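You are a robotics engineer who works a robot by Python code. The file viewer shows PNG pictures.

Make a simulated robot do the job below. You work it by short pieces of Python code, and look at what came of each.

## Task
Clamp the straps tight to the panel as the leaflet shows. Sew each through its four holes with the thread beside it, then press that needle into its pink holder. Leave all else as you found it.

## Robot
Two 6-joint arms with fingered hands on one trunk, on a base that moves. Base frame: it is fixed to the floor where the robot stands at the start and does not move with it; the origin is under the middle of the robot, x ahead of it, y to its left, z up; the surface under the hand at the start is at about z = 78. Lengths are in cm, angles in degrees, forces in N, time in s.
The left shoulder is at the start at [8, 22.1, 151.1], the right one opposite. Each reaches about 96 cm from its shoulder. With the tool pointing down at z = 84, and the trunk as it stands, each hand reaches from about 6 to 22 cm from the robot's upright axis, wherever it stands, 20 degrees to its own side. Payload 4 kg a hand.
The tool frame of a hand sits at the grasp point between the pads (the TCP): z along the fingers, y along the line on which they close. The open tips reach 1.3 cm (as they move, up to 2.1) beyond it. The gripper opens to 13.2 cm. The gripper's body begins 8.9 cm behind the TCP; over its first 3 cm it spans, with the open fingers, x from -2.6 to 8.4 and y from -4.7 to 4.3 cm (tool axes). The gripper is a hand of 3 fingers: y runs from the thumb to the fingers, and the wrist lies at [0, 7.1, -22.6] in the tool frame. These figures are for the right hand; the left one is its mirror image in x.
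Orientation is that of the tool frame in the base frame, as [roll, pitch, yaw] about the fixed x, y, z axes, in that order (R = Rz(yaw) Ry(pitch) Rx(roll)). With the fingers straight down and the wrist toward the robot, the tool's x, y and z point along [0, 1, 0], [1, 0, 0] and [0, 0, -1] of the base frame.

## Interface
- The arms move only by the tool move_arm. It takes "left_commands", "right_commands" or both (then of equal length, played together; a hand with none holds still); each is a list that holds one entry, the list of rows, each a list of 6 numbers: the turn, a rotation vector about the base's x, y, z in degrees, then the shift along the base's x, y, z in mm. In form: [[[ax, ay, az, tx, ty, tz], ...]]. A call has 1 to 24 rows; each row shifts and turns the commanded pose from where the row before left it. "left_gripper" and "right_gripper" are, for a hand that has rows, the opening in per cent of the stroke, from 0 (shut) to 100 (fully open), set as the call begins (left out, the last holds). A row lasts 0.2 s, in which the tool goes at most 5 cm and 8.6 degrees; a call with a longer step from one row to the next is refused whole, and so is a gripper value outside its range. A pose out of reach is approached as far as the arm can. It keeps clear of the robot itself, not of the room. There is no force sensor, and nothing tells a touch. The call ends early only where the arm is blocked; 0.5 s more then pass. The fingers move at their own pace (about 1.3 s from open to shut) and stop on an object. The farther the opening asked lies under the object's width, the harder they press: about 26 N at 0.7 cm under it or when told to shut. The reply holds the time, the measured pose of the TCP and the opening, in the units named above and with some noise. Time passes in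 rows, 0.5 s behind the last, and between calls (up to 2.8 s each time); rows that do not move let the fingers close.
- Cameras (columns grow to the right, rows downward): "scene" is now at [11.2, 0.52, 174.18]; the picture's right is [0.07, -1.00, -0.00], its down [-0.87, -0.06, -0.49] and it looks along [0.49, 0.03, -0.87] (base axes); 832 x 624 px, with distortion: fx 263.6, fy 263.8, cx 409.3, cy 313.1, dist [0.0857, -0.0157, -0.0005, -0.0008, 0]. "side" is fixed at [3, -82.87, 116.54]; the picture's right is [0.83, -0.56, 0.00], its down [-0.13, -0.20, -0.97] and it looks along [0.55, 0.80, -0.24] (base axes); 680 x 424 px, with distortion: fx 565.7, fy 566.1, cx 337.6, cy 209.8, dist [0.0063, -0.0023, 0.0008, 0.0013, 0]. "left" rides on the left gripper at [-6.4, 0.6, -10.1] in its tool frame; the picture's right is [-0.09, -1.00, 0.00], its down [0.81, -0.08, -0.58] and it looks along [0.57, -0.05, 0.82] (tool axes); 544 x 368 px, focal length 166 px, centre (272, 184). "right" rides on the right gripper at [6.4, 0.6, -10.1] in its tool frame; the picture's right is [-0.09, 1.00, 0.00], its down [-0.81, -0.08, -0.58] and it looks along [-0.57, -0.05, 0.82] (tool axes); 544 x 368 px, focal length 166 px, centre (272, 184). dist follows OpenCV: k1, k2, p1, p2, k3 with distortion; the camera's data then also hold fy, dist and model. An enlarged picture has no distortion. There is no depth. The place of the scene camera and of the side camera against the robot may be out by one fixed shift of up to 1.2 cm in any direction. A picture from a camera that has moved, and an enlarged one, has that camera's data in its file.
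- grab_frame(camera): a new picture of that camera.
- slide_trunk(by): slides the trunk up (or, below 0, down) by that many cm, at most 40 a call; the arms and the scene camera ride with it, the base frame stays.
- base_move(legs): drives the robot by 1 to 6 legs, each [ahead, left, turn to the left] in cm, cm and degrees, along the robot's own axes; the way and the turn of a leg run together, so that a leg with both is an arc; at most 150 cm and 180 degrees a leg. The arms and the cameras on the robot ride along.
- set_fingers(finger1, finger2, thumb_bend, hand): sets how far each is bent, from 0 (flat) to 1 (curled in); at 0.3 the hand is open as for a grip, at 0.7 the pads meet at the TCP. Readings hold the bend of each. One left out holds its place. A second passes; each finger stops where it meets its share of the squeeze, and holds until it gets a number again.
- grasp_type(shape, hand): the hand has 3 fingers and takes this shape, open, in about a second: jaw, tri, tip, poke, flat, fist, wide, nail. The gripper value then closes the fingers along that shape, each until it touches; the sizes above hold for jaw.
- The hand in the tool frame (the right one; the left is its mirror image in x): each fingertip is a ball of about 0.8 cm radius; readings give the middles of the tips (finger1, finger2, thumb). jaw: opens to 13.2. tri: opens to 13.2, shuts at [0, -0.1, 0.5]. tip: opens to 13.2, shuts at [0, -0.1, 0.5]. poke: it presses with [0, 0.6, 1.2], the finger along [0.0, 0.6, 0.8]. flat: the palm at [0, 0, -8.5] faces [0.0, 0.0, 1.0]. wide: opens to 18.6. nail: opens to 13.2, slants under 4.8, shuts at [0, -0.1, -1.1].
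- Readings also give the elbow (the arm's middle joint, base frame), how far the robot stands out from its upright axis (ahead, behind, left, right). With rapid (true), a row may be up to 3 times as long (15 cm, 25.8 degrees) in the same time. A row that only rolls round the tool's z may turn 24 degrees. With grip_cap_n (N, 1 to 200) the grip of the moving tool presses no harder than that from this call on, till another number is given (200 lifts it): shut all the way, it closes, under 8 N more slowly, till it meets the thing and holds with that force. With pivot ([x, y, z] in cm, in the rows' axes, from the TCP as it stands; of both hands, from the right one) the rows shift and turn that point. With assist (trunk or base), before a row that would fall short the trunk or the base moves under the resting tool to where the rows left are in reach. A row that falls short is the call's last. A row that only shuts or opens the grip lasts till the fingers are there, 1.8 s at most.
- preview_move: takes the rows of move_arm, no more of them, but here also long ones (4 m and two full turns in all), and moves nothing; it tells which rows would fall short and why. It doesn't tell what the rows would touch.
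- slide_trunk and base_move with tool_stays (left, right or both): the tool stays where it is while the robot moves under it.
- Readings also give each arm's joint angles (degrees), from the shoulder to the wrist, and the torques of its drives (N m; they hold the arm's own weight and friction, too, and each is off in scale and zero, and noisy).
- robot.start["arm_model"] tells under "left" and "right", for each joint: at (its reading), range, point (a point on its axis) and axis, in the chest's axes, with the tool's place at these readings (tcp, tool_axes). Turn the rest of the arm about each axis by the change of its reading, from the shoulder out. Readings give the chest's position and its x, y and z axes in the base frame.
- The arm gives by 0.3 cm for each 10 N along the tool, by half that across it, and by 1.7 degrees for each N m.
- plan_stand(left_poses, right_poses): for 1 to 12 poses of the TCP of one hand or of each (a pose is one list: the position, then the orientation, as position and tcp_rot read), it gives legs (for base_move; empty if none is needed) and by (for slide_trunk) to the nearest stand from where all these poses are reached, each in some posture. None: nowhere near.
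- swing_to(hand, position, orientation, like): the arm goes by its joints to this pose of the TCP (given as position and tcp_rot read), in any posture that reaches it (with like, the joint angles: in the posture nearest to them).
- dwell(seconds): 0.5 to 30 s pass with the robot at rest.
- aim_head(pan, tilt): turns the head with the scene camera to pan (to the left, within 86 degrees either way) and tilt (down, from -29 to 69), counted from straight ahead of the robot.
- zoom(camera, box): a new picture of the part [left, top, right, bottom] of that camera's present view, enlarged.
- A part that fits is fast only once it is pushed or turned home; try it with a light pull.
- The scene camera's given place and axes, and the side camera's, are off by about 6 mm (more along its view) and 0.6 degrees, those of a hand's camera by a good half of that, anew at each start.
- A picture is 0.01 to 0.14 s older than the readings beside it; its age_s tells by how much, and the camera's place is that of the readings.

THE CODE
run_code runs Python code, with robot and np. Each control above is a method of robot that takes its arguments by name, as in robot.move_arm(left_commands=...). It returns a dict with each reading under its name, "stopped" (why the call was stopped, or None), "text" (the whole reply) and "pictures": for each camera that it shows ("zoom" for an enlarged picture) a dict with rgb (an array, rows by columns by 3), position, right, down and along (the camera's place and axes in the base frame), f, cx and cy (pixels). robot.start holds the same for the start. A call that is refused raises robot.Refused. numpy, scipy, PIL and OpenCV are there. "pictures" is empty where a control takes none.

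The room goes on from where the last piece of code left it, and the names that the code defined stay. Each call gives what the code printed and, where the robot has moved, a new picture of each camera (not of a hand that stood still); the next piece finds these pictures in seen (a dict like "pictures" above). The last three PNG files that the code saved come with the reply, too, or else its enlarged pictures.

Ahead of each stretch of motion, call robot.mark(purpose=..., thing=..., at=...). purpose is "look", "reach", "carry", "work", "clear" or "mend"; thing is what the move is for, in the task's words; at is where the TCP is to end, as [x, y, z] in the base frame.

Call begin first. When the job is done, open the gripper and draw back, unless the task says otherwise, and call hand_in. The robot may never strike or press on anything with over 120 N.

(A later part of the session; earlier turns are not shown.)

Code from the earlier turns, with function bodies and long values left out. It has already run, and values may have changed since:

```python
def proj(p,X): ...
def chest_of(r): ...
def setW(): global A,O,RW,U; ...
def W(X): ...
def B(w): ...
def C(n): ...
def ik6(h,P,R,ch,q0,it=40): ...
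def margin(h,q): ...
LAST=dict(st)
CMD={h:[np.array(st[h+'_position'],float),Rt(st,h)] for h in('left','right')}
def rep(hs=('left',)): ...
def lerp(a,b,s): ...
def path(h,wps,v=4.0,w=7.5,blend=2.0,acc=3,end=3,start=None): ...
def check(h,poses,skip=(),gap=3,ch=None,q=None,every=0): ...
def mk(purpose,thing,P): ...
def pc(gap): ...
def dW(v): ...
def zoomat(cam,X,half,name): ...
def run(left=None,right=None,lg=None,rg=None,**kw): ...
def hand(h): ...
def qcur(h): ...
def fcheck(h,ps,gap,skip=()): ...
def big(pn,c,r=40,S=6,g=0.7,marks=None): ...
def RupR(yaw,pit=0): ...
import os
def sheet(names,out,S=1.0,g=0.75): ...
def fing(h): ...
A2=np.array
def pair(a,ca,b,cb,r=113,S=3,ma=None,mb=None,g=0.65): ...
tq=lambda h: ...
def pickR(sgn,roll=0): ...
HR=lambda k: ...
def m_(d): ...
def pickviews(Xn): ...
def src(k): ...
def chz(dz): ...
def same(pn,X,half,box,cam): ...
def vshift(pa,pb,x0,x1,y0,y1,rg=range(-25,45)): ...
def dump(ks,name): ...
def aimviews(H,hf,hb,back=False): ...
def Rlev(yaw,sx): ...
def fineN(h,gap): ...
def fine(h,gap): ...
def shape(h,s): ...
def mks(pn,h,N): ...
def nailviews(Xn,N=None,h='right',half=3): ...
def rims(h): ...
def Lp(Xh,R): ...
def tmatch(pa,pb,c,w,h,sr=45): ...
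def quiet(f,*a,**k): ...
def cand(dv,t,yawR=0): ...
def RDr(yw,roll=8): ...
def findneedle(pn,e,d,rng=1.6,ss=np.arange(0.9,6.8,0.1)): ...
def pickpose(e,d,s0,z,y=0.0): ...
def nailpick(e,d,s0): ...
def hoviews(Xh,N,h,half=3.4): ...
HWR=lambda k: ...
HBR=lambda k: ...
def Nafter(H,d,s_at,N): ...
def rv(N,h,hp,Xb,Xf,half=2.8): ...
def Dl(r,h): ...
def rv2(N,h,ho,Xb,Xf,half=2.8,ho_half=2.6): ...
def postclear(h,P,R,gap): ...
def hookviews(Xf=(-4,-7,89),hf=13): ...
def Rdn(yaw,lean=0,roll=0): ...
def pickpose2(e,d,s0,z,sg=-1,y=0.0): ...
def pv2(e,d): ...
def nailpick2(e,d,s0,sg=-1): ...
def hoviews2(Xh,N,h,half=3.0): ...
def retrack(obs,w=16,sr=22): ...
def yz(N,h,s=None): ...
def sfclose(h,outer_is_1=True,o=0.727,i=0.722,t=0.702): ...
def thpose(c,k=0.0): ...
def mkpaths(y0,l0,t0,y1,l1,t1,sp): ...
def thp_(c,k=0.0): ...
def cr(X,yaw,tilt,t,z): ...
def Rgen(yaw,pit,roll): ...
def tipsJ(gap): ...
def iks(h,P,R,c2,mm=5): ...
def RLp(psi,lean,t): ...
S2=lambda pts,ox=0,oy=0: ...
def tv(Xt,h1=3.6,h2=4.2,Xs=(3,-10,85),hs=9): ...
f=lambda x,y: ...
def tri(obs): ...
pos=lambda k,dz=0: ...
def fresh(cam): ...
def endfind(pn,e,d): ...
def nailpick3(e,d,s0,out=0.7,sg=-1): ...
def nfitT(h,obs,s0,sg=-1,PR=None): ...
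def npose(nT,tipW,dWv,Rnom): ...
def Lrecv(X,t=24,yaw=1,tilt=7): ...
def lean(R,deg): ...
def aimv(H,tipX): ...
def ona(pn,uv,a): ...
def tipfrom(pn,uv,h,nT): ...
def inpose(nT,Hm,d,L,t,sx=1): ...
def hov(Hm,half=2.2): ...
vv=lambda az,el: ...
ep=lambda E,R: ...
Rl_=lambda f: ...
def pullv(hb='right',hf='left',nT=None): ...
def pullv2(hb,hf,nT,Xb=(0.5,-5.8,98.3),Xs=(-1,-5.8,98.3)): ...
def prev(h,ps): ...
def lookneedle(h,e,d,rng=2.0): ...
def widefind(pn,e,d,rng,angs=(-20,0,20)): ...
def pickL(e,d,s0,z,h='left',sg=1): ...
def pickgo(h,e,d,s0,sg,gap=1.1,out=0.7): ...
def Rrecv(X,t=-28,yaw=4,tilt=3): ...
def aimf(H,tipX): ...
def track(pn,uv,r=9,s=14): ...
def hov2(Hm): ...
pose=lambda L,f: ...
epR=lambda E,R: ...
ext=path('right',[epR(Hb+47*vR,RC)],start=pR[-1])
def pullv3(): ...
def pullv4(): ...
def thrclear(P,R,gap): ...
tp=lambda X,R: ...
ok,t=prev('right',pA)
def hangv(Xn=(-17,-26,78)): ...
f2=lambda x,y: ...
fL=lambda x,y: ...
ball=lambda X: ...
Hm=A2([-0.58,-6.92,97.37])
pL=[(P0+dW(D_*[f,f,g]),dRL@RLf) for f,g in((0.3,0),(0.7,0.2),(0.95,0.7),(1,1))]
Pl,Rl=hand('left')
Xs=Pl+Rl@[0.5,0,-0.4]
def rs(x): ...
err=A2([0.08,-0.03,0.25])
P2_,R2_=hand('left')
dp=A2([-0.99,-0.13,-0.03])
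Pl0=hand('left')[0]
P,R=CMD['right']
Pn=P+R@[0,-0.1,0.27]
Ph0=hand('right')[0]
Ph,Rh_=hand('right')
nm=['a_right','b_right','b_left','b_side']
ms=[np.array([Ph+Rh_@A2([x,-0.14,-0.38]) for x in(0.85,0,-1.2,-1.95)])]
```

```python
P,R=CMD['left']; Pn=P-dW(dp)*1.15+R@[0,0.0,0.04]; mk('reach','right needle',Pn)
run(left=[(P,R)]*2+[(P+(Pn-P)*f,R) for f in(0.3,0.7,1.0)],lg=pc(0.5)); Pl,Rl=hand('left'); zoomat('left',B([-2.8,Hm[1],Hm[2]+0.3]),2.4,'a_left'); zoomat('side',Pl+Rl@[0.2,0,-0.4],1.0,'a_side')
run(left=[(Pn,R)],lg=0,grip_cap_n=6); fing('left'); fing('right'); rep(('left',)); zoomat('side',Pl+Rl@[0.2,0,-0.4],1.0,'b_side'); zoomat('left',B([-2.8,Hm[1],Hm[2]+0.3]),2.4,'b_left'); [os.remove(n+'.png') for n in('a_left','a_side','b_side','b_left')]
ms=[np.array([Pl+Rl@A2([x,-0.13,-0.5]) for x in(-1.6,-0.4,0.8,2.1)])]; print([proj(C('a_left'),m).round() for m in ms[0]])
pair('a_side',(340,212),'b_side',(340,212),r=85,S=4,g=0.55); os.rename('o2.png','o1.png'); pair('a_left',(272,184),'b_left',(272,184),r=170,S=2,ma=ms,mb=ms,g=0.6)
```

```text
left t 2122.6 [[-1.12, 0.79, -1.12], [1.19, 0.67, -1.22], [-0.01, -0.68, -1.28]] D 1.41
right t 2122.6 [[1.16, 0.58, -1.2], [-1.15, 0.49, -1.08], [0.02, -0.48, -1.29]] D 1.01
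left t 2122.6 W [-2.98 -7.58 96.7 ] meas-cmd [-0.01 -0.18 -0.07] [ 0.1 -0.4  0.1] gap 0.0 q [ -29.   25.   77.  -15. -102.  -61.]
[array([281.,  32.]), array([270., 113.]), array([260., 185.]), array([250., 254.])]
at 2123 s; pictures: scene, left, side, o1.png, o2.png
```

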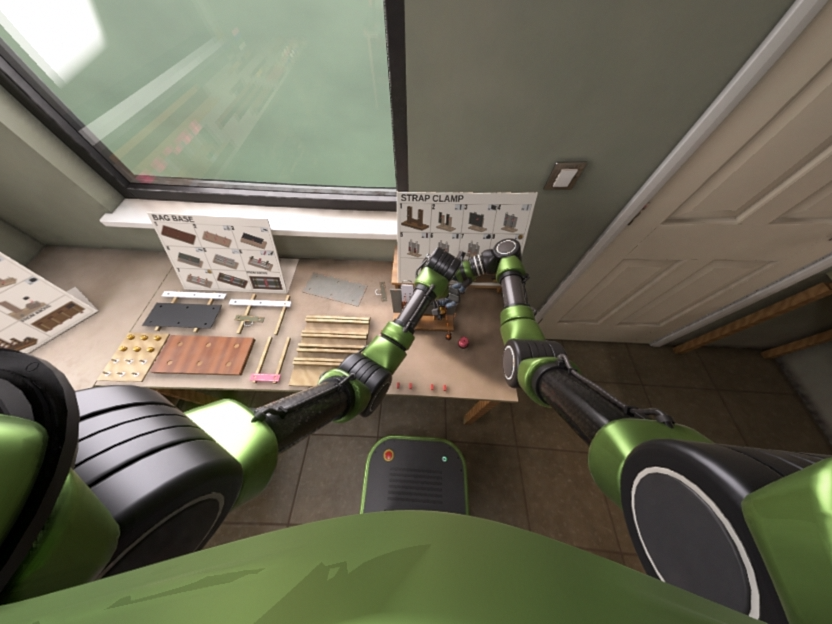

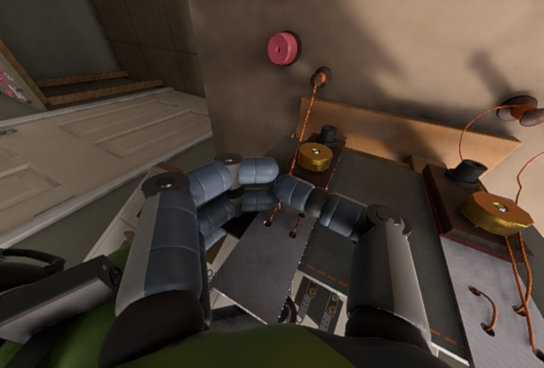

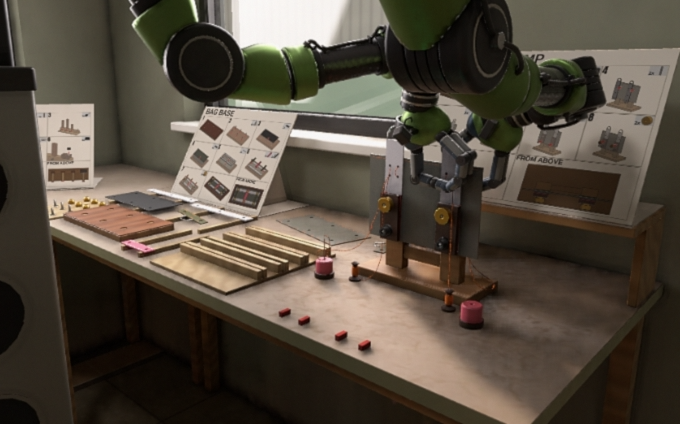

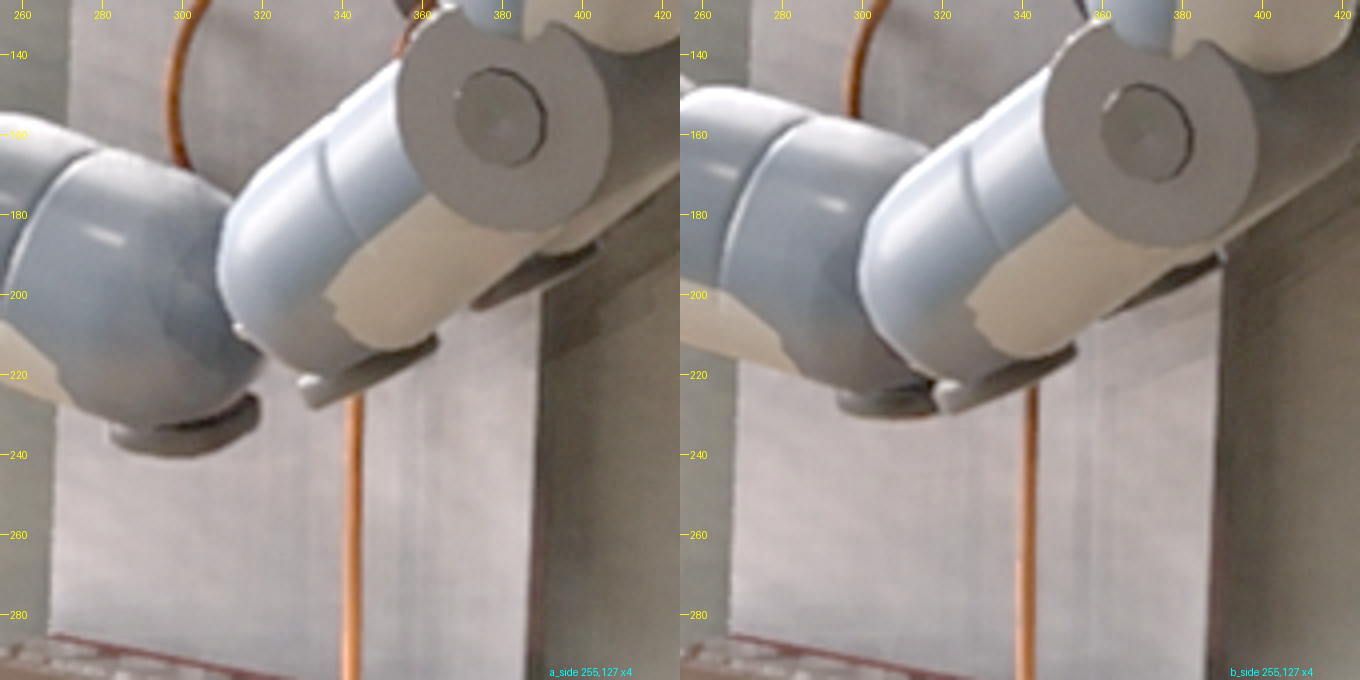

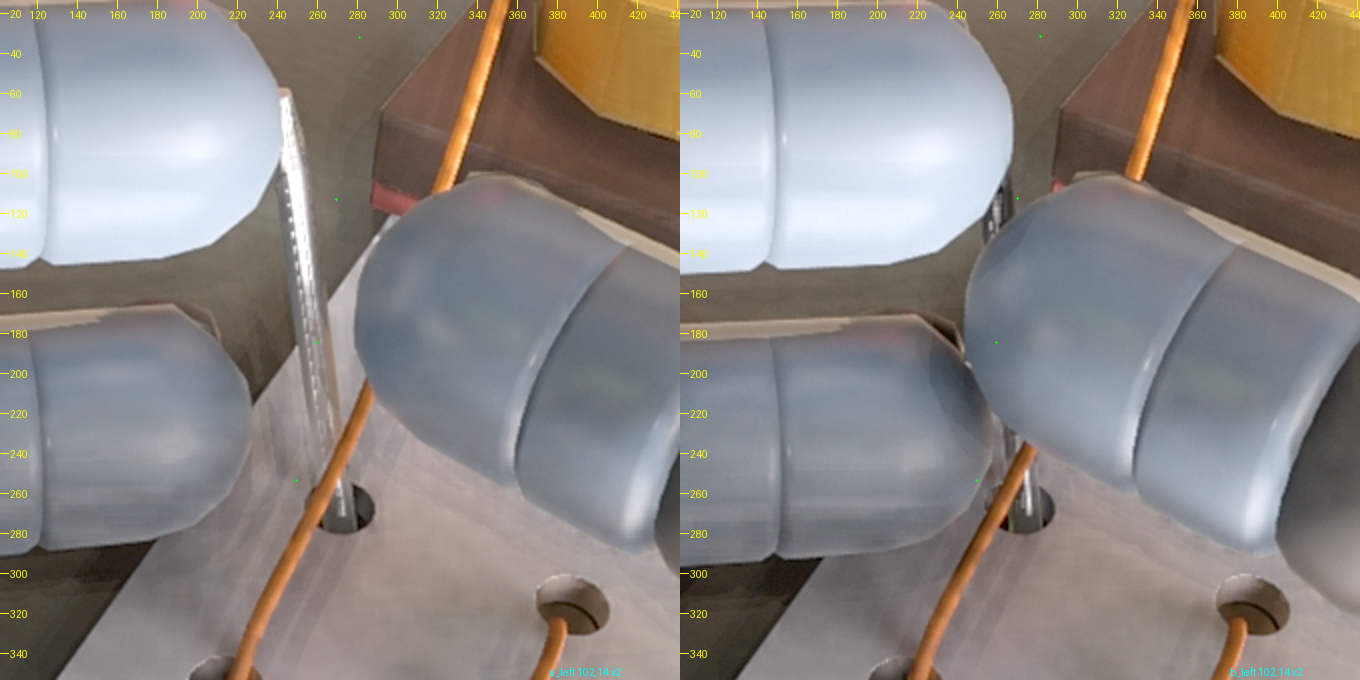

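```python
P,R=CMD['left']; Pn=P+R@[-0.2,-0.22,-0.18]; mk('work','right needle',Pn)
run(left=[(P,R)]*2+[(P+(Pn-P)*f,R) for f in(0.3,0.7,1.0,1.0)],right=[tuple(CMD['right'])],rg=pc(0.7)); fing('left'); rep(('left',)); Pl,Rl=hand('left'); Ph,Rh_=hand('right')
zoomat('left',B([-2.8,Hm[1],Hm[2]+0.3]),2.4,'a_left'); zoomat('side',Pl+Rl@[0.2,0,-0.4],1.0,'a_side'); zoomat('right',B([1.5,Hm[1],Hm[2]+0.3]),2.4,'a_right'); zoomat('side',B([2,-9,88]),11,'b_side'); nm=['a_left','a_side','a_right','b_side']; [os.remove(n+'.png') for n in nm]; sheet(nm,'o1.png',g=0.6)
```

```text
left t 2124.7 [[-1.21, 0.51, -1.05], [1.23, 0.48, -1.23], [-0.06, -0.45, -1.23]] D 0.95
left t 2124.7 W [-3.06 -7.31 96.78] meas-cmd [ 0.13 -0.17 -0.02] [ 0.1 -0.4  0. ] gap 0.0 q [ -29.   25.   77.  -15. -102.  -61.]
at 2125 s; pictures: scene, right, left, side, o1.png
```

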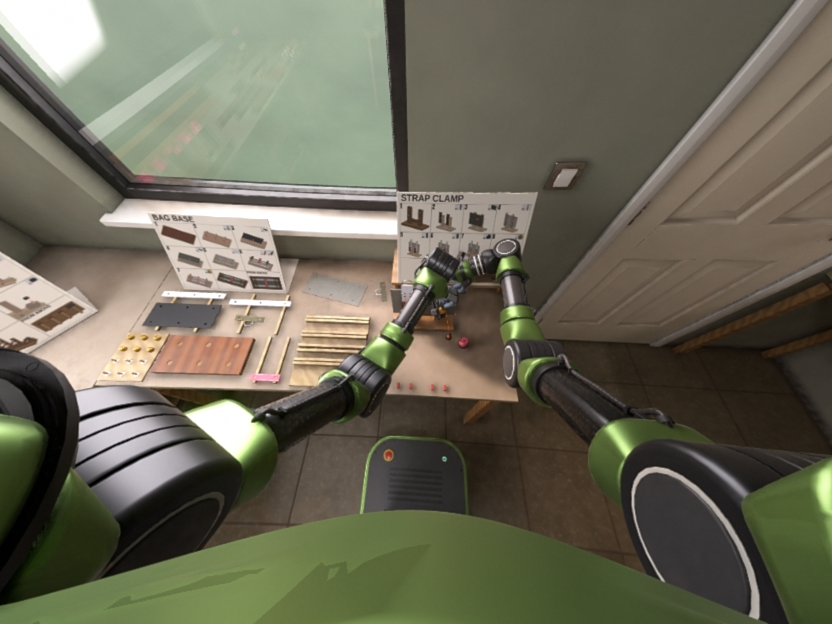

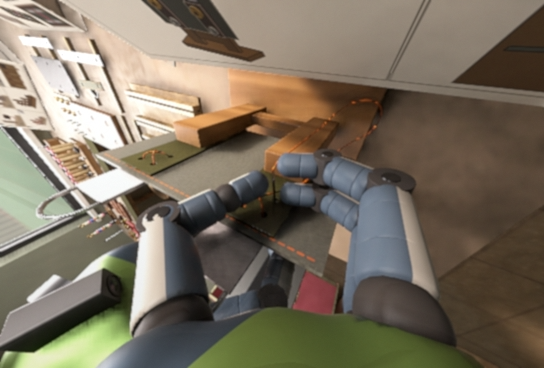

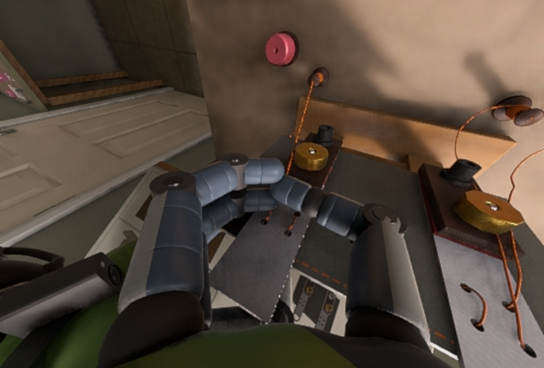

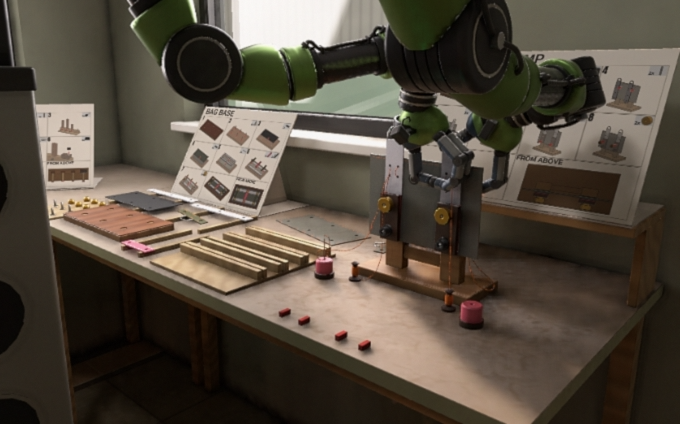

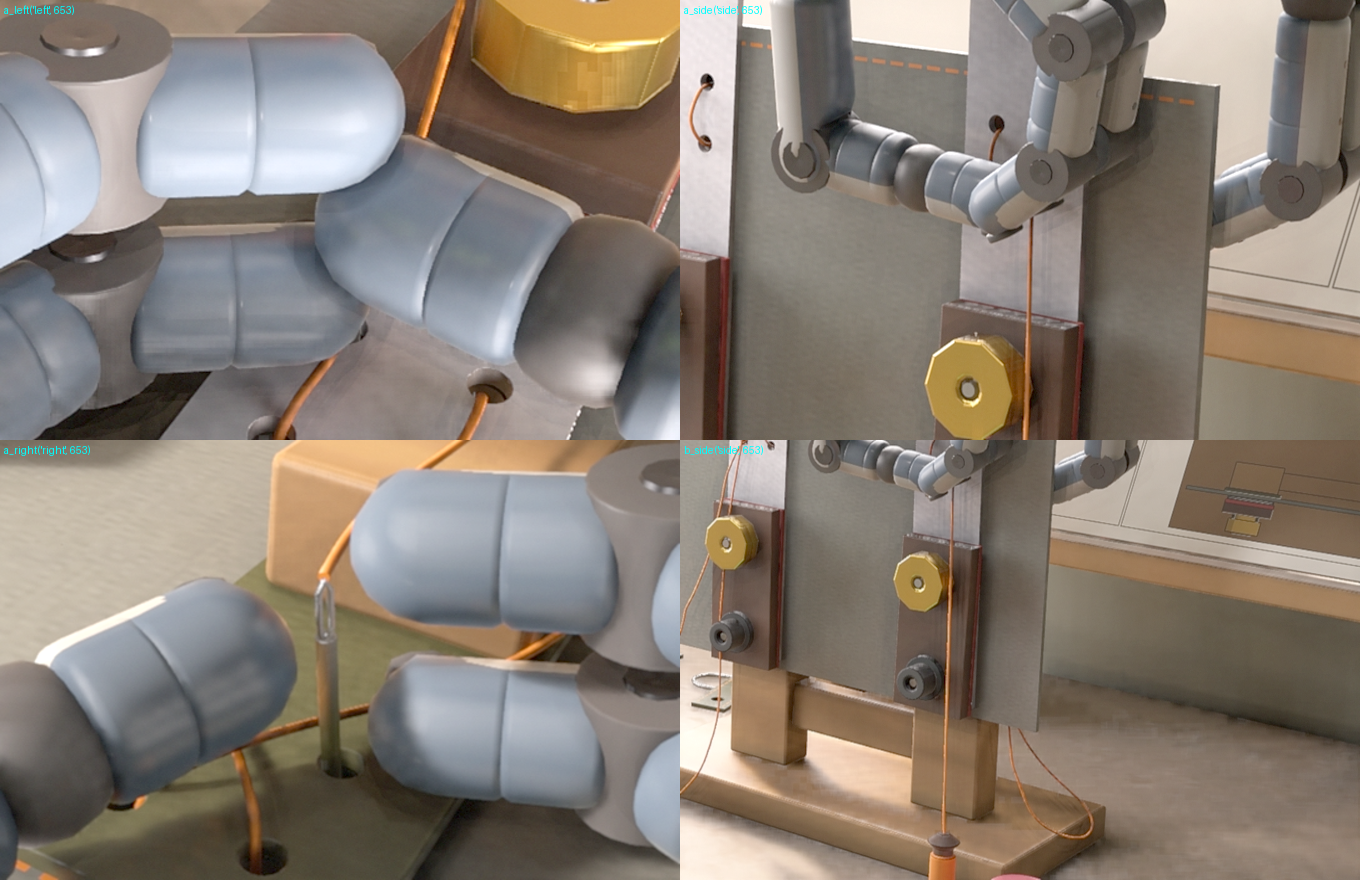

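```python
ch=chest_of(LAST); Pl,Rl=hand('left'); nL={'eT':A2([5.6,-0.15,-0.42]),'dT':A2([-1,0.0,0])}; print('eye',W(Pl+Rl@nL['eT']),'dir',RW.T@Rl@nL['dT']); Hf=A2([-0.95,-6.78,97.47])
for az in(35,45,55,66):
    for el in(0,8):
        o=[]
        for yw,le,ro in((-27,-12,5),(-35,-12,5),(-45,-10,0),(-35,-8,15)):
            R_=Rdn(yw,le,ro); P_=B(Hf+42*vv(az,el))-R_@nL['eT']; q,e=ik6('left',P_,R_,ch,A2([20,0,120,0,-90,-110.])); o.append((round(margin('left',q)),round(e,1)))
        print(az,el,o,W(P_).round(),q.round())
HO=A2([-9.06,-15.57,81.38])
for dz in(0,-4,-8,-12,-16):
    c2=(ch[0]+[0,0,dz],ch[1]); o=[]
    for yw in(10,25,40,55):
        Rq=RupR(yw); qs=iks('right',B([HO[0],HO[1],84.2]),Rq,c2); o.append((yw,[q.round().astype(int).tolist() for q in qs][:2]))
    print(dz,o)
```

```text
eye [ 2.47 -6.72 97.8 ] dir [-0.99 -0.04 -0.12]
35 0 [(10, np.float64(0.0)), (9, np.float64(0.0)), (7, np.float64(0.0)), (3, np.float64(0.0))] [-40.  21.  96.] [ -70.  -44.  134.  -52. -112.  -64.]
35 8 [(1, np.float64(0.0)), (0, np.float64(0.0)), (-3, np.float64(0.0)), (-2, np.float64(0.0))] [-39.  20. 102.] [ -69.  -43.  144.  -56. -117.  -74.]
45 0 [(10, np.float64(0.0)), (10, np.float64(0.0)), (9, np.float64(0.0)), (12, np.float64(0.0))] [-35.  26.  96.] [-29. -46. 135. -55. -78. -87.]
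45 8 [(1, np.float64(0.0)), (0, np.float64(0.0)), (0, np.float64(0.0)), (3, np.float64(0.0))] [-35.  26. 102.] [-29. -46. 144. -54. -84. -95.]
55 0 [(14, np.float64(0.0)), (14, np.float64(0.0)), (14, np.float64(0.0)), (15, np.float64(0.0))] [-29.  31.  96.] [   0.  -38.  132.  -45.  -59. -111.]
55 8 [(5, np.float64(0.0)), (5, np.float64(0.0)), (6, np.float64(0.0)), (6, np.float64(0.0))] [-29.  31. 102.] [  -1.  -37.  141.  -42.  -67. -118.]
66 0 [(21, np.float64(0.0)), (21, np.float64(0.0)), (17, np.float64(0.0)), (21, np.float64(0.0))] [-22.  35.  96.] [  11.  -26.  126.  -36.  -56. -125.]
66 8 [(13, np.float64(0.0)), (13, np.float64(0.0)), (15, np.float64(0.0)), (13, np.float64(0.0))] [-22.  34. 102.] [  10.  -24.  134.  -34.  -66. -131.]
0 [(10, [[11, -1, 44, 112, -71, -51], [11, -1, 44, -68, 71, 129]]), (25, [[20, 9, 31, 94, -87, -50], [20, 9, 31, -86, 87, 130]]), (40, []), (55, [])]
-4 [(10, [[11, -8, 61, 108, -67, -40], [11, -8, 61, -72, 67, 140]]), (25, [[20, 0, 53, 93, -86, -37], [20, 0, 53, -87, 86, 143]]), (40, [[23, 11, 39, 81, -100, -41], [23, 11, 39, -99, 100, 139]]), (55, [])]
-8 [(10, [[11, -13, 74, 105, -65, -32], [11, -13, 74, -75, 65, 148]]), (25, [[20, -6, 67, 92, -85, -28], [20, -6, 67, -88, 86, 152]]), (40, [[23, 4, 57, 83, -102, -30], [23, 4, 57, -97, 102, 150]]), (55, [])]
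-12 [(10, [[11, -16, 84, 101, -63, -24], [11, -16, 85, -79, 63, 156]]), (25, [[20, -9, 79, 92, -85, -21], [20, -9, 79, -88, 85, 159]]), (40, [[23, 0, 69, 85, -103, -21], [23, 0, 69, -95, 103, 159]]), (55, [])]
-16 [(10, [[11, -19, 94, 98, -62, -17], [11, -19, 94, -82, 62, 163]]), (25, [[20, -12, 88, 91, -85, -13], [20, -12, 88, -89, 85, 167]]), (40, [[23, -3, 80, 87, -103, -14], [23, -3, 80, -93, 103, 166]]), (55, [])]
at 2125 s; pictures: none, as the robot has not moved
```

```python
P,R=CMD['right']; pR=[(P,R)]*2+path('right',[(P+dW([1.3,0,0.9]),R),(P+dW([2.6,-1.5,5.5]),R)],v=1.2,blend=0.8,acc=2,end=3); check('right',pR,gap=1.4); fcheck('right',pR[3:],1.4)
R0=CMD['left'][1]; dcL=CMD['left'][0]-Pl; e0=W(Pl+Rl@nL['eT']); dn=RW.T@Rl@nL['dT']+[0,-0.01,0.02]
ep=lambda E,R:(B(E)-R@nL['eT']+dcL,R); Rend=Rdn(-36,-12,5); vL=vv(55,0.5)
w0=[(CMD['left'][0]+dW(dn)*k,R0) for k in(0.15,0.5,1.0,1.6,2.2,2.8,3.4,4.1,4.9)]
Rl_=lambda f:lerp((Pl,R0),(Pl,Rend),f)[1]
wps=[ep(e0+dn*6.5,R0),ep(Hf+9*vv(18,-2),Rl_(0.3)),ep(Hf+19*vv(42,0),Rl_(0.7)),ep(Hf+33*vL,Rend)]
pL=w0+path('left',wps,v=1.8,w=4,blend=3,acc=1,end=4,start=w0[-1]); ext=path('left',[ep(Hf+43*vL,Rend)],start=pL[-1]); check('left',pL+ext,gap=0,every=4); fcheck('left',pL[3:],-0.5); ok,t=prev('left',pL+ext); print(ok,t); assert ok
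mk('work','right thread',pL[-1][0]); run(left=[tuple(CMD['left'])]*3+pL,right=pR,rg=pc(1.4)); fing('left'); rep(('left','right')); pullv(nT=nL)
```

```text
right 9 rows; ikerr 0.0 joint margin (np.float64(14.4), 8, array([   3.,   36.,   57.,   68., -101.,   85.])) max step 2 end q [   3.   36.   57.   68. -101.   85.] 
   clear [(0.1, 'gR', 'tip', 0), (0.3, 'pan', 'tip', 0), (0.4, 'sR', 'finger', 0)]
  fine right [(1.5, 'gR', 'fing', 0), (1.5, 'sR', 'thumb', 0), (1.6, 'pan', 'hub', 0), (3.2, 'postR', 'fing', 0), (3.5, 'leaflet', 'hub', 0)]
   0 [-3.3 -7.1 96.8] [ -28.   25.   76.  -15. -102.  -62.] [(0.2, 'sR', 'tip'), (0.5, 'pan', 'tip')]
   4 [-5.4 -7.2 96.6] [ -30.   22.   80.  -15. -103.  -61.] [(1.8, 'nutR', 'tip'), (2.2, 'sR', 'tip')]
   8 [-8.  -7.4 96.3] [ -31.   19.   85.  -15. -105.  -60.] [(3.6, 'nutR', 'tip'), (4.2, 'sR', 'box')]
   12 [-14.   -3.9  95.9] [ -35.    9.   98.  -24. -107.  -67.] [(8.8, 'nutR', 'tip'), (9.8, 'sL', 'box')]
   16 [-17.6   2.3  95.8] [ -34.   -1.  109.  -31. -104.  -78.] [(12.7, 'nutL', 'tip'), (13.3, 'sL', 'box')]
   20 [-20.3   8.9  95.9] [-31. -10. 118. -37. -97. -88.] [(15.3, 'nutL', 'tip'), (15.6, 'blk0', 'tip')]
   24 [-22.3  15.8  96. ] [-24. -19. 124. -38. -88. -97.] [(14.7, 'rack', 'tip'), (16.4, 'table', 'tip')]
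   28 [-24.   22.2  96.2] [ -12.  -26.  129.  -37.  -75. -108.] [(14.4, 'rack', 'tip'), (16.5, 'table', 'tip')]
   32 [-26.3  26.2  96.2] [  -2.  -31.  131.  -33.  -66. -116.] [(15.0, 'rack', 'tip'), (16.6, 'table', 'tip')]
left 36 rows; ikerr 0.0 joint margin (np.float64(8.4), 11, array([ -34.,   11.,   95.,  -21., -107.,  -64.])) max step 9 end q [  19.  -37.  134.  -20.  -55. -136.] 
   clear [(0.2, 'sR', 'tip', 0), (0.5, 'pan', 'tip', 0), (0.8, 'gR', 'tip', 0), (1.3, 'nutR', 'tip', 2)]
  fine left [(0.6, 'sR', 'box', 0), (1.8, 'pan', 'hub', 0), (2.2, 'gR', 'hub', 0), (2.9, 'nutR', 'thumb', 0), (2.9, 'redR', 'fing', 0)]
False left hand would fall short: row 24 (row 24: the arm would meet the robot's body; short by 2.2 cm and 0.0 degrees; no clear posture reaches the last pose from he
Traceback (most recent call last):
  File "code893", line 7, in <module>
    pL=w0+path('left',wps,v=1.8,w=4,blend=3,acc=1,end=4,start=w0[-1]); ext=path('left',[ep(Hf+43*vL,Rend)],start=pL[-1]); check('left',pL+ext,gap=0,every=4); fcheck('left',pL[3:],-0.5); ok,t=prev('left',pL+ext); print(ok,t); assert ok
                                                                                                                                                                                                                                        ^^
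AssertionError
at 2125 s; pictures: scene, side
```

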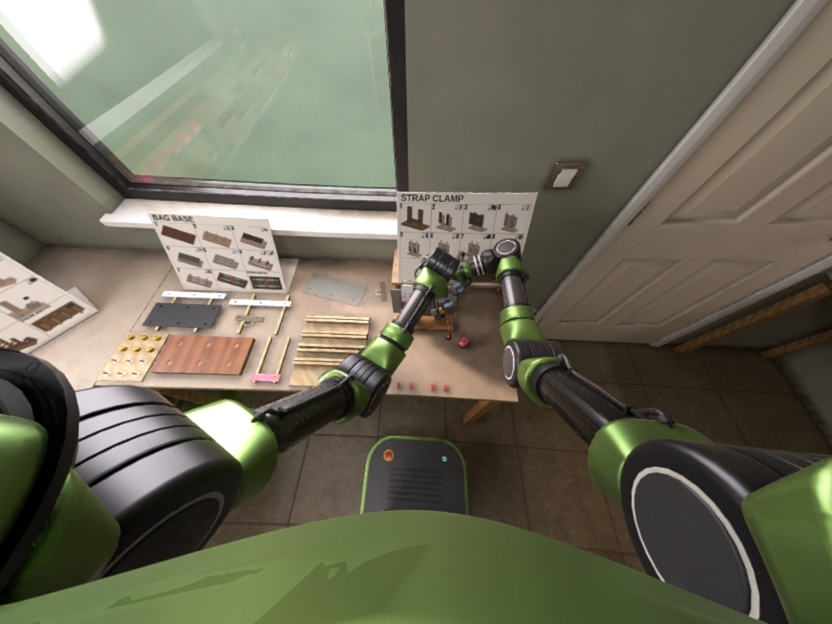

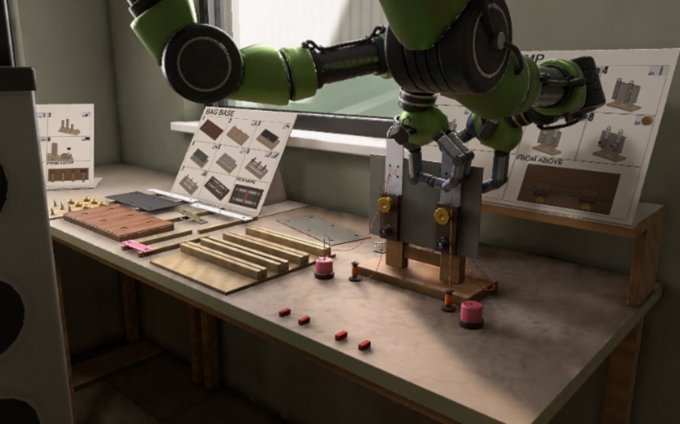

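```python
Rend=Rdn(-30,-12,5); vL=vv(65,4)
wps=[ep(e0+dn*6.5,R0),ep(Hf+9*vv(20,-2),Rl_(0.3)),ep(Hf+19*vv(50,2),Rl_(0.7)),ep(Hf+33*vL,Rend)]
pL=w0+path('left',wps,v=1.8,w=4,blend=3,acc=1,end=4,start=w0[-1]); ext=path('left',[ep(Hf+43*vL,Rend)],start=pL[-1]); check('left',pL+ext,gap=0); ok,t=prev('left',pL+ext); print(ok,t); assert ok
mk('work','right thread',pL[-1][0]); run(left=[tuple(CMD['left'])]*3+pL,right=pR,rg=pc(1.4)); fing('left'); rep(('left','right')); pullv(nT=nL)
```

```text
left 37 rows; ikerr 0.0 joint margin (np.float64(7.6), 12, array([ -35.,    9.,   98.,  -23., -107.,  -66.])) max step 8 end q [  19.  -24.  131.  -22.  -67. -134.] 
   clear [(0.2, 'sR', 'tip', 0), (0.5, 'pan', 'tip', 0), (0.8, 'gR', 'tip', 0), (1.3, 'nutR', 'tip', 2)]
False left hand would fall short: row 24 (row 24: the arm would meet the robot's body; short by 0.9 cm and 0.0 degrees; the last pose is in reach with the trunk moved
Traceback (most recent call last):
  File "code894", line 3, in <module>
    pL=w0+path('left',wps,v=1.8,w=4,blend=3,acc=1,end=4,start=w0[-1]); ext=path('left',[ep(Hf+43*vL,Rend)],start=pL[-1]); check('left',pL+ext,gap=0); ok,t=prev('left',pL+ext); print(ok,t); assert ok
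                                                                                                                                                                                                    ^^
AssertionError
at 2125 s; pictures: scene, side
```

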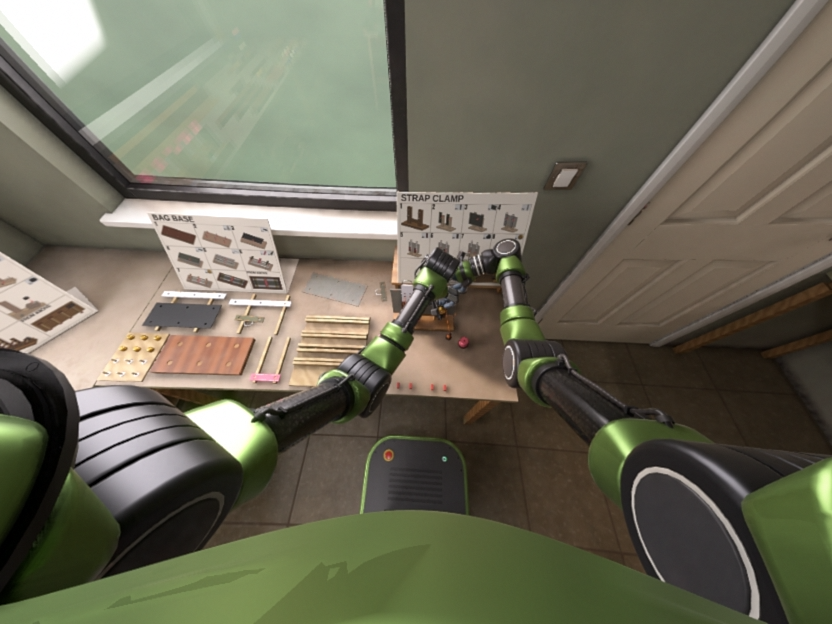

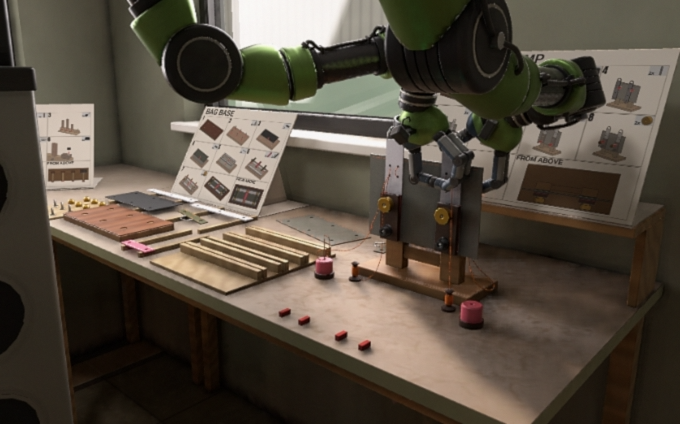

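```python
def mkpull(az,el,Re,L1=33):
    v_=vv(az,el); Rl_=lambda f:lerp((Pl,R0),(Pl,Re),f)[1]
    wps=[ep(e0+dn*6.5,R0),ep(Hf+9*vv(20,-2),Rl_(0.3)),ep(Hf+19*vv(az-15,el/2),Rl_(0.7)),ep(Hf+L1*v_,Re)]
    p=w0+path('left',wps,v=1.8,w=4,blend=3,acc=1,end=4,start=w0[-1]); return p,path('left',[ep(Hf+43*v_,Re)],start=p[-1])
for az,el,a3 in((65,10,(-30,-12,5)),(65,8,(-30,-5,0)),(68,6,(-30,-10,0)),(62,10,(-35,-5,-3)),(70,6,(-30,-12,5))):
    p,x=mkpull(az,el,Rdn(*a3)); print(az,el,a3,prev('left',p+x)[1][:110].replace('\n',' '))
```

```text
65 10 (-30, -12, 5) every row is in reach left fingertips at the last pose, as now bent (base frame): [[38.0, 17.8, 104.1], [40.2,
65 8 (-30, -5, 0) every row is in reach left fingertips at the last pose, as now bent (base frame): [[37.8, 17.9, 103.5], [40.1,
68 6 (-30, -10, 0) every row is in reach left fingertips at the last pose, as now bent (base frame): [[39.5, 19.4, 101.4], [41.7,
62 10 (-35, -5, -3) every row is in reach left fingertips at the last pose, as now bent (base frame): [[36.4, 16.9, 105.0], [38.6,
70 6 (-30, -12, 5) every row is in reach left fingertips at the last pose, as now bent (base frame): [[40.8, 20.3, 101.2], [43.0,
at 2125 s; pictures: scene, side
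```

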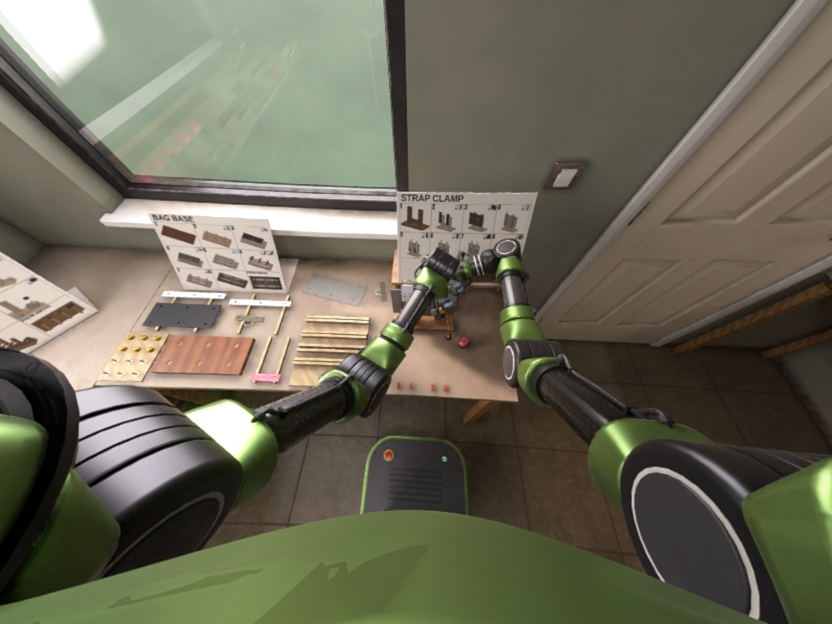

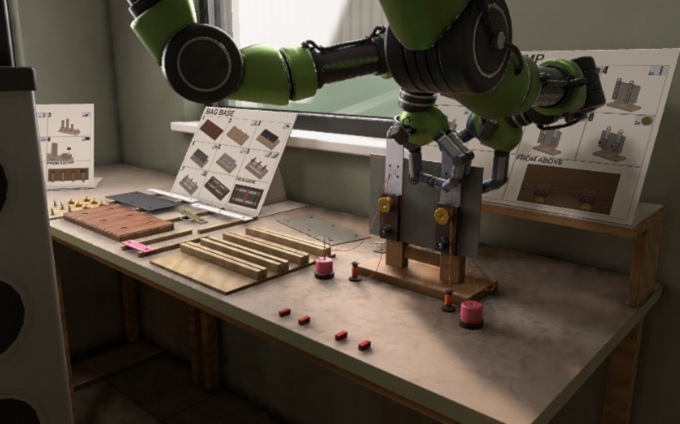

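```python
for az,el,a3 in((63,9,(-38,0,2)),(65,8,(-33,-4,2)),(65,8,(-30,-5,0))):
    Rend=Rdn(*a3); vL=vv(az,el); pL,ext=mkpull(az,el,Rend); ok,t=prev('left',pL+ext); print(az,ok); check('left',pL+ext,gap=0)
    q=qcur('left'); mm=99
    for p_,r_ in pL: q,_e=ik6('left',p_,r_,ch,q); mm=min(mm,margin('left',q))
    if ok and mm>3: break
assert ok
mk('work','right thread',pL[-1][0]); run(left=[tuple(CMD['left'])]*3+pL,right=pR,rg=pc(1.4)); fing('left'); rep(('left','right')); pullv(nT=nL)
```

```text
63 True
left 37 rows; ikerr 0.0 joint margin (np.float64(5.6), 14, array([ -33.,    7.,  102.,  -26., -109.,  -77.])) max step 7 end q [  14.  -17.  137.  -24.  -85. -148.] 
   clear [(0.2, 'sR', 'tip', 0), (0.5, 'pan', 'tip', 0), (0.8, 'gR', 'tip', 0), (1.3, 'nutR', 'tip', 2)]
left t 2134.0 [[-1.23, 0.42, -1.11], [1.23, 0.48, -1.23], [-0.06, -0.45, -1.23]] D 0.90
left t 2134.0 W [-20.36  25.52 102.23] meas-cmd [ 0.04 -0.18  0.02] [ 0.1 -0.2  0.3] gap 0.0 q [  -7.  -12.  130.  -35.  -92. -131.]
right t 2134.0 W [  4.47  -7.65 102.45] meas-cmd [ 0.16  0.31 -0.13] [-0.1  0.4  0.3] gap 1.41 q [   2.   35.   59.   68. -101.   86.]
at 2135 s; pictures: scene, right, left, side, o1.png
```

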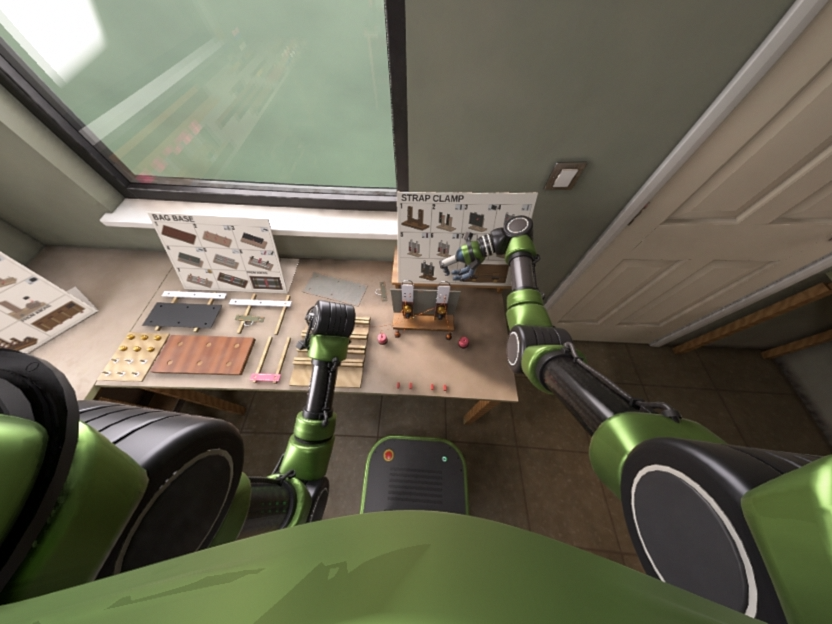

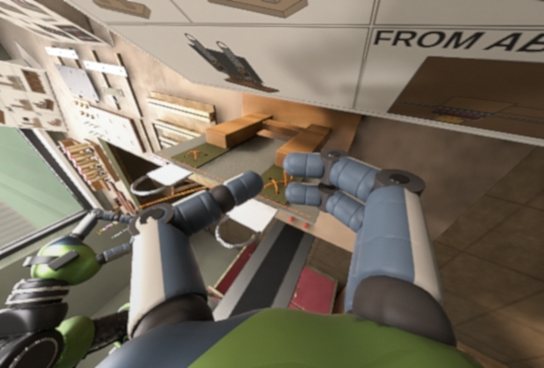

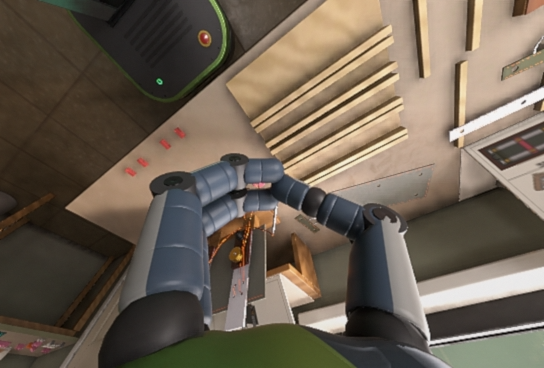

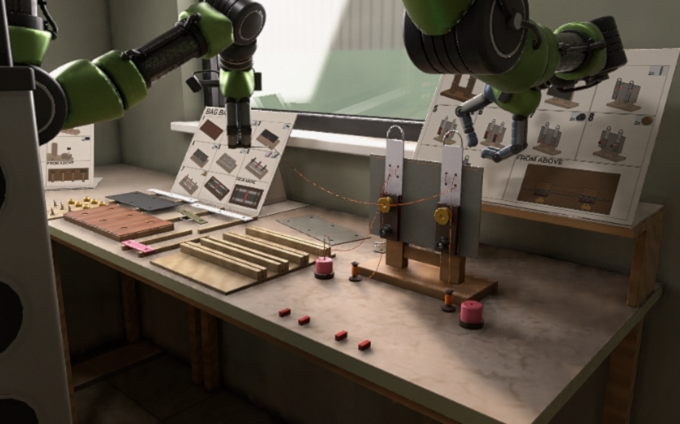

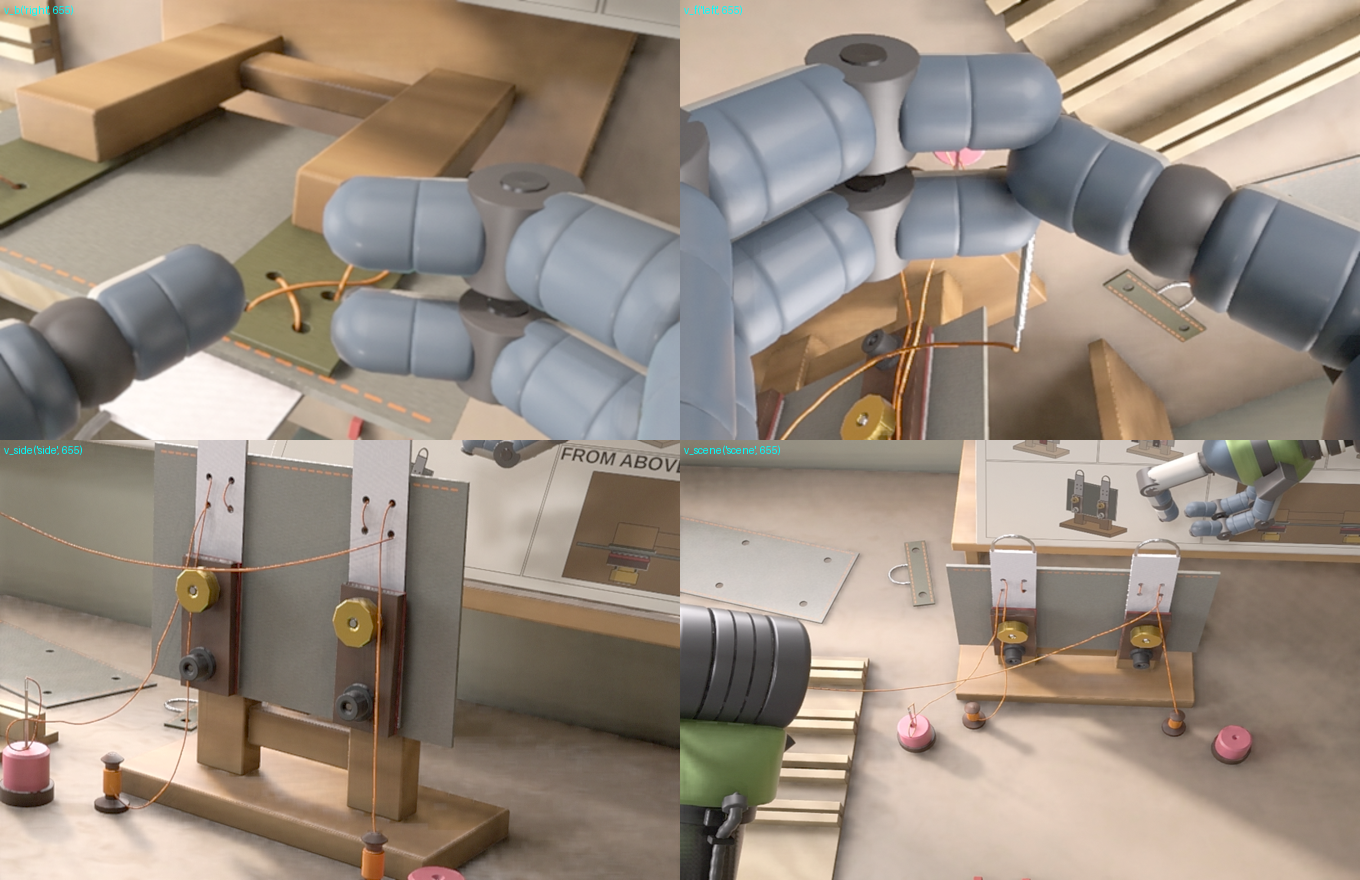

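```python
pL=path('left',[ep(Hf+39.2*vL,Rend)],v=0.8,acc=2,end=3); mk('work','right thread',pL[-1][0]); run(left=pL); fing('left'); rep(('left',))
def pullv5():
    zoomat('right',B([0.3,-6.2,97.8]),2.6,'v_b'); P,R=hand('left'); zoomat('left',P+R@(nL['eT']*0.4),4.5,'v_f'); zoomat('side',B([-1,-5.8,98.3]),2.2,'v_side'); zoomat('side',B([-9,9,95]),14,'v_scene')
    nm=['v_b','v_f','v_side','v_scene']; [os.remove(n+'.png') for n in nm]; sheet(nm,'o1.png',g=0.6)
pullv5()
```

```text
left t 2137.9 [[-1.23, 0.42, -1.11], [1.23, 0.48, -1.23], [-0.06, -0.45, -1.23]] D 0.90
left t 2137.9 W [-23.2   31.01 103.21] meas-cmd [-0.01 -0.15  0.03] [ 0.  -0.3  0.2] gap 0.0 q [   5.  -16.  135.  -30.  -88. -140.]
at 2138 s; pictures: scene, left, side, o1.png
```

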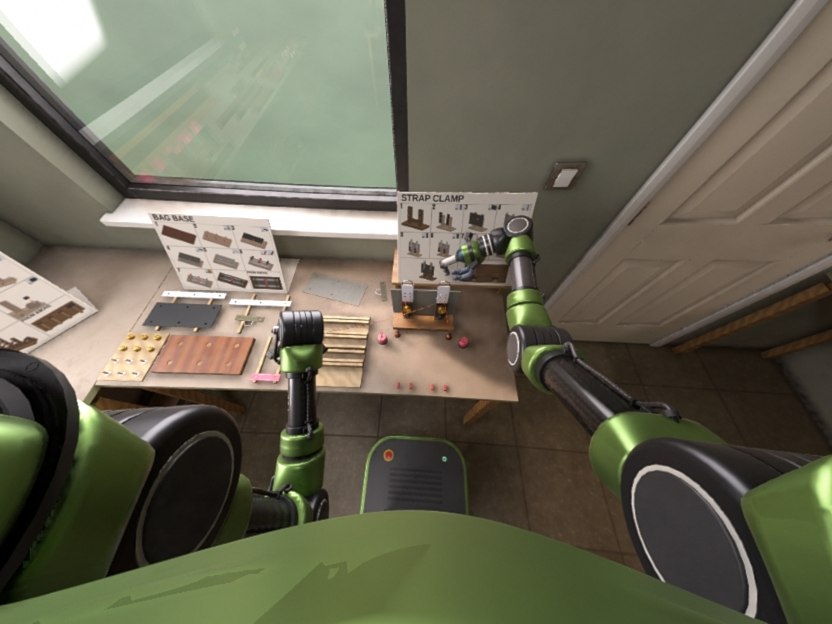

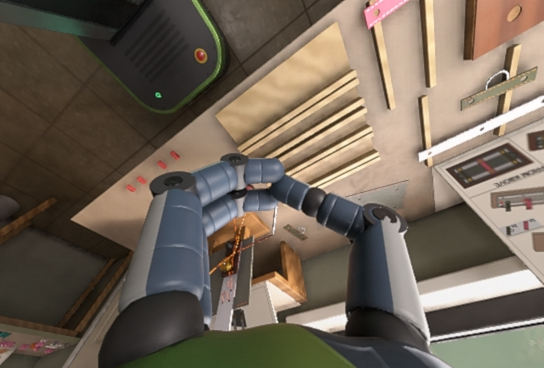

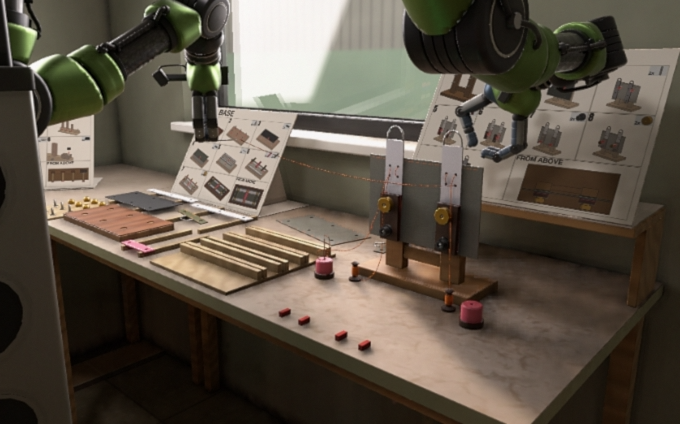

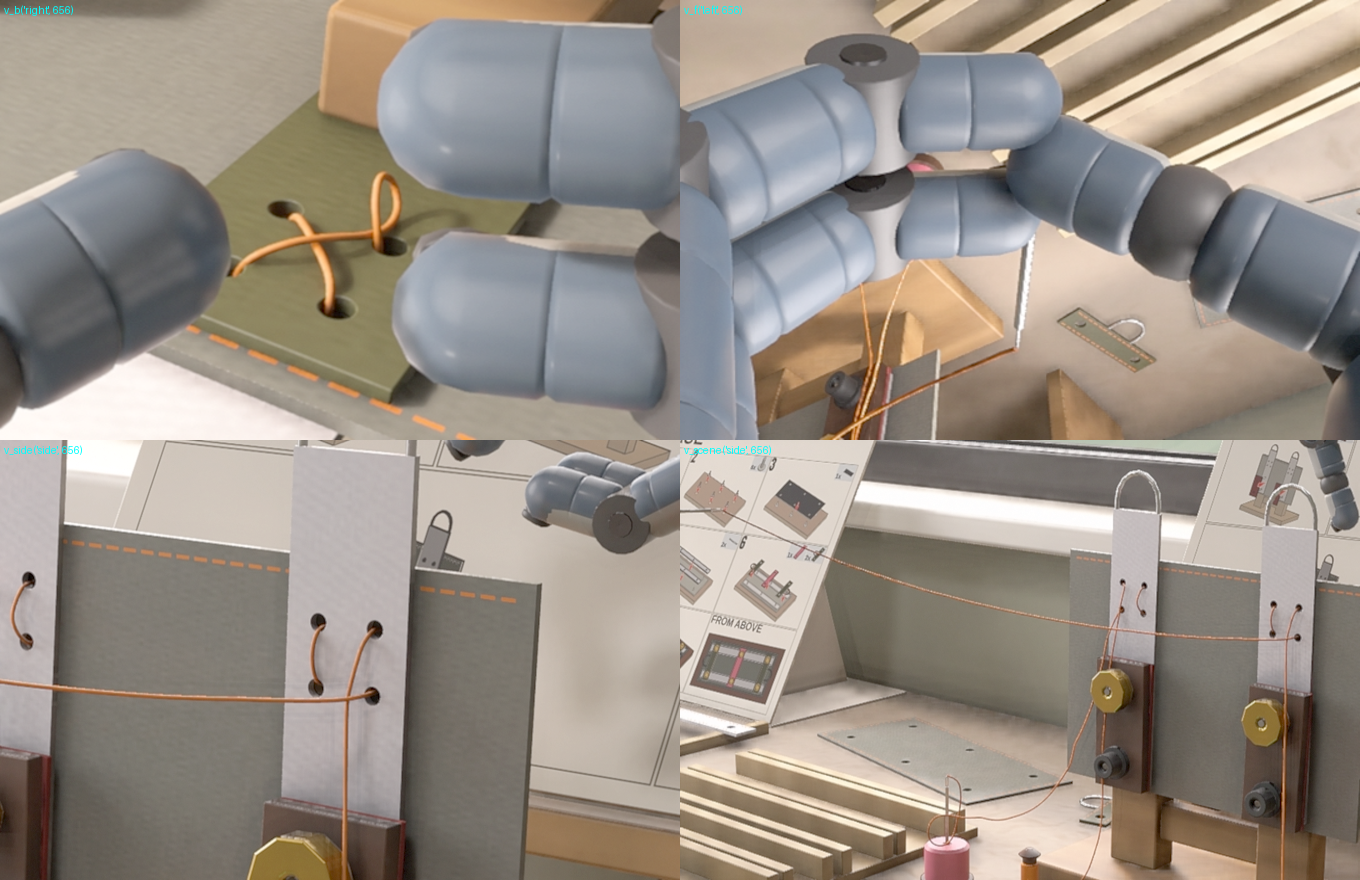

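```python
pL=path('left',[ep(Hf+40.9*vL,Rend)],v=0.45,acc=2,end=2); mk('work','right thread',pL[-1][0]); run(left=pL); fing('left'); rep(('left',)); pullv5()
```

```text
left t 2139.6 [[-1.23, 0.42, -1.11], [1.23, 0.48, -1.23], [-0.06, -0.45, -1.23]] D 0.90
left t 2139.6 W [-23.93  32.54 103.47] meas-cmd [ 0.01 -0.12  0.02] [ 0.1 -0.2  0.3] gap 0.0 q [   9.  -17.  136.  -28.  -87. -143.]
at 2140 s; pictures: scene, left, side, o1.png
```

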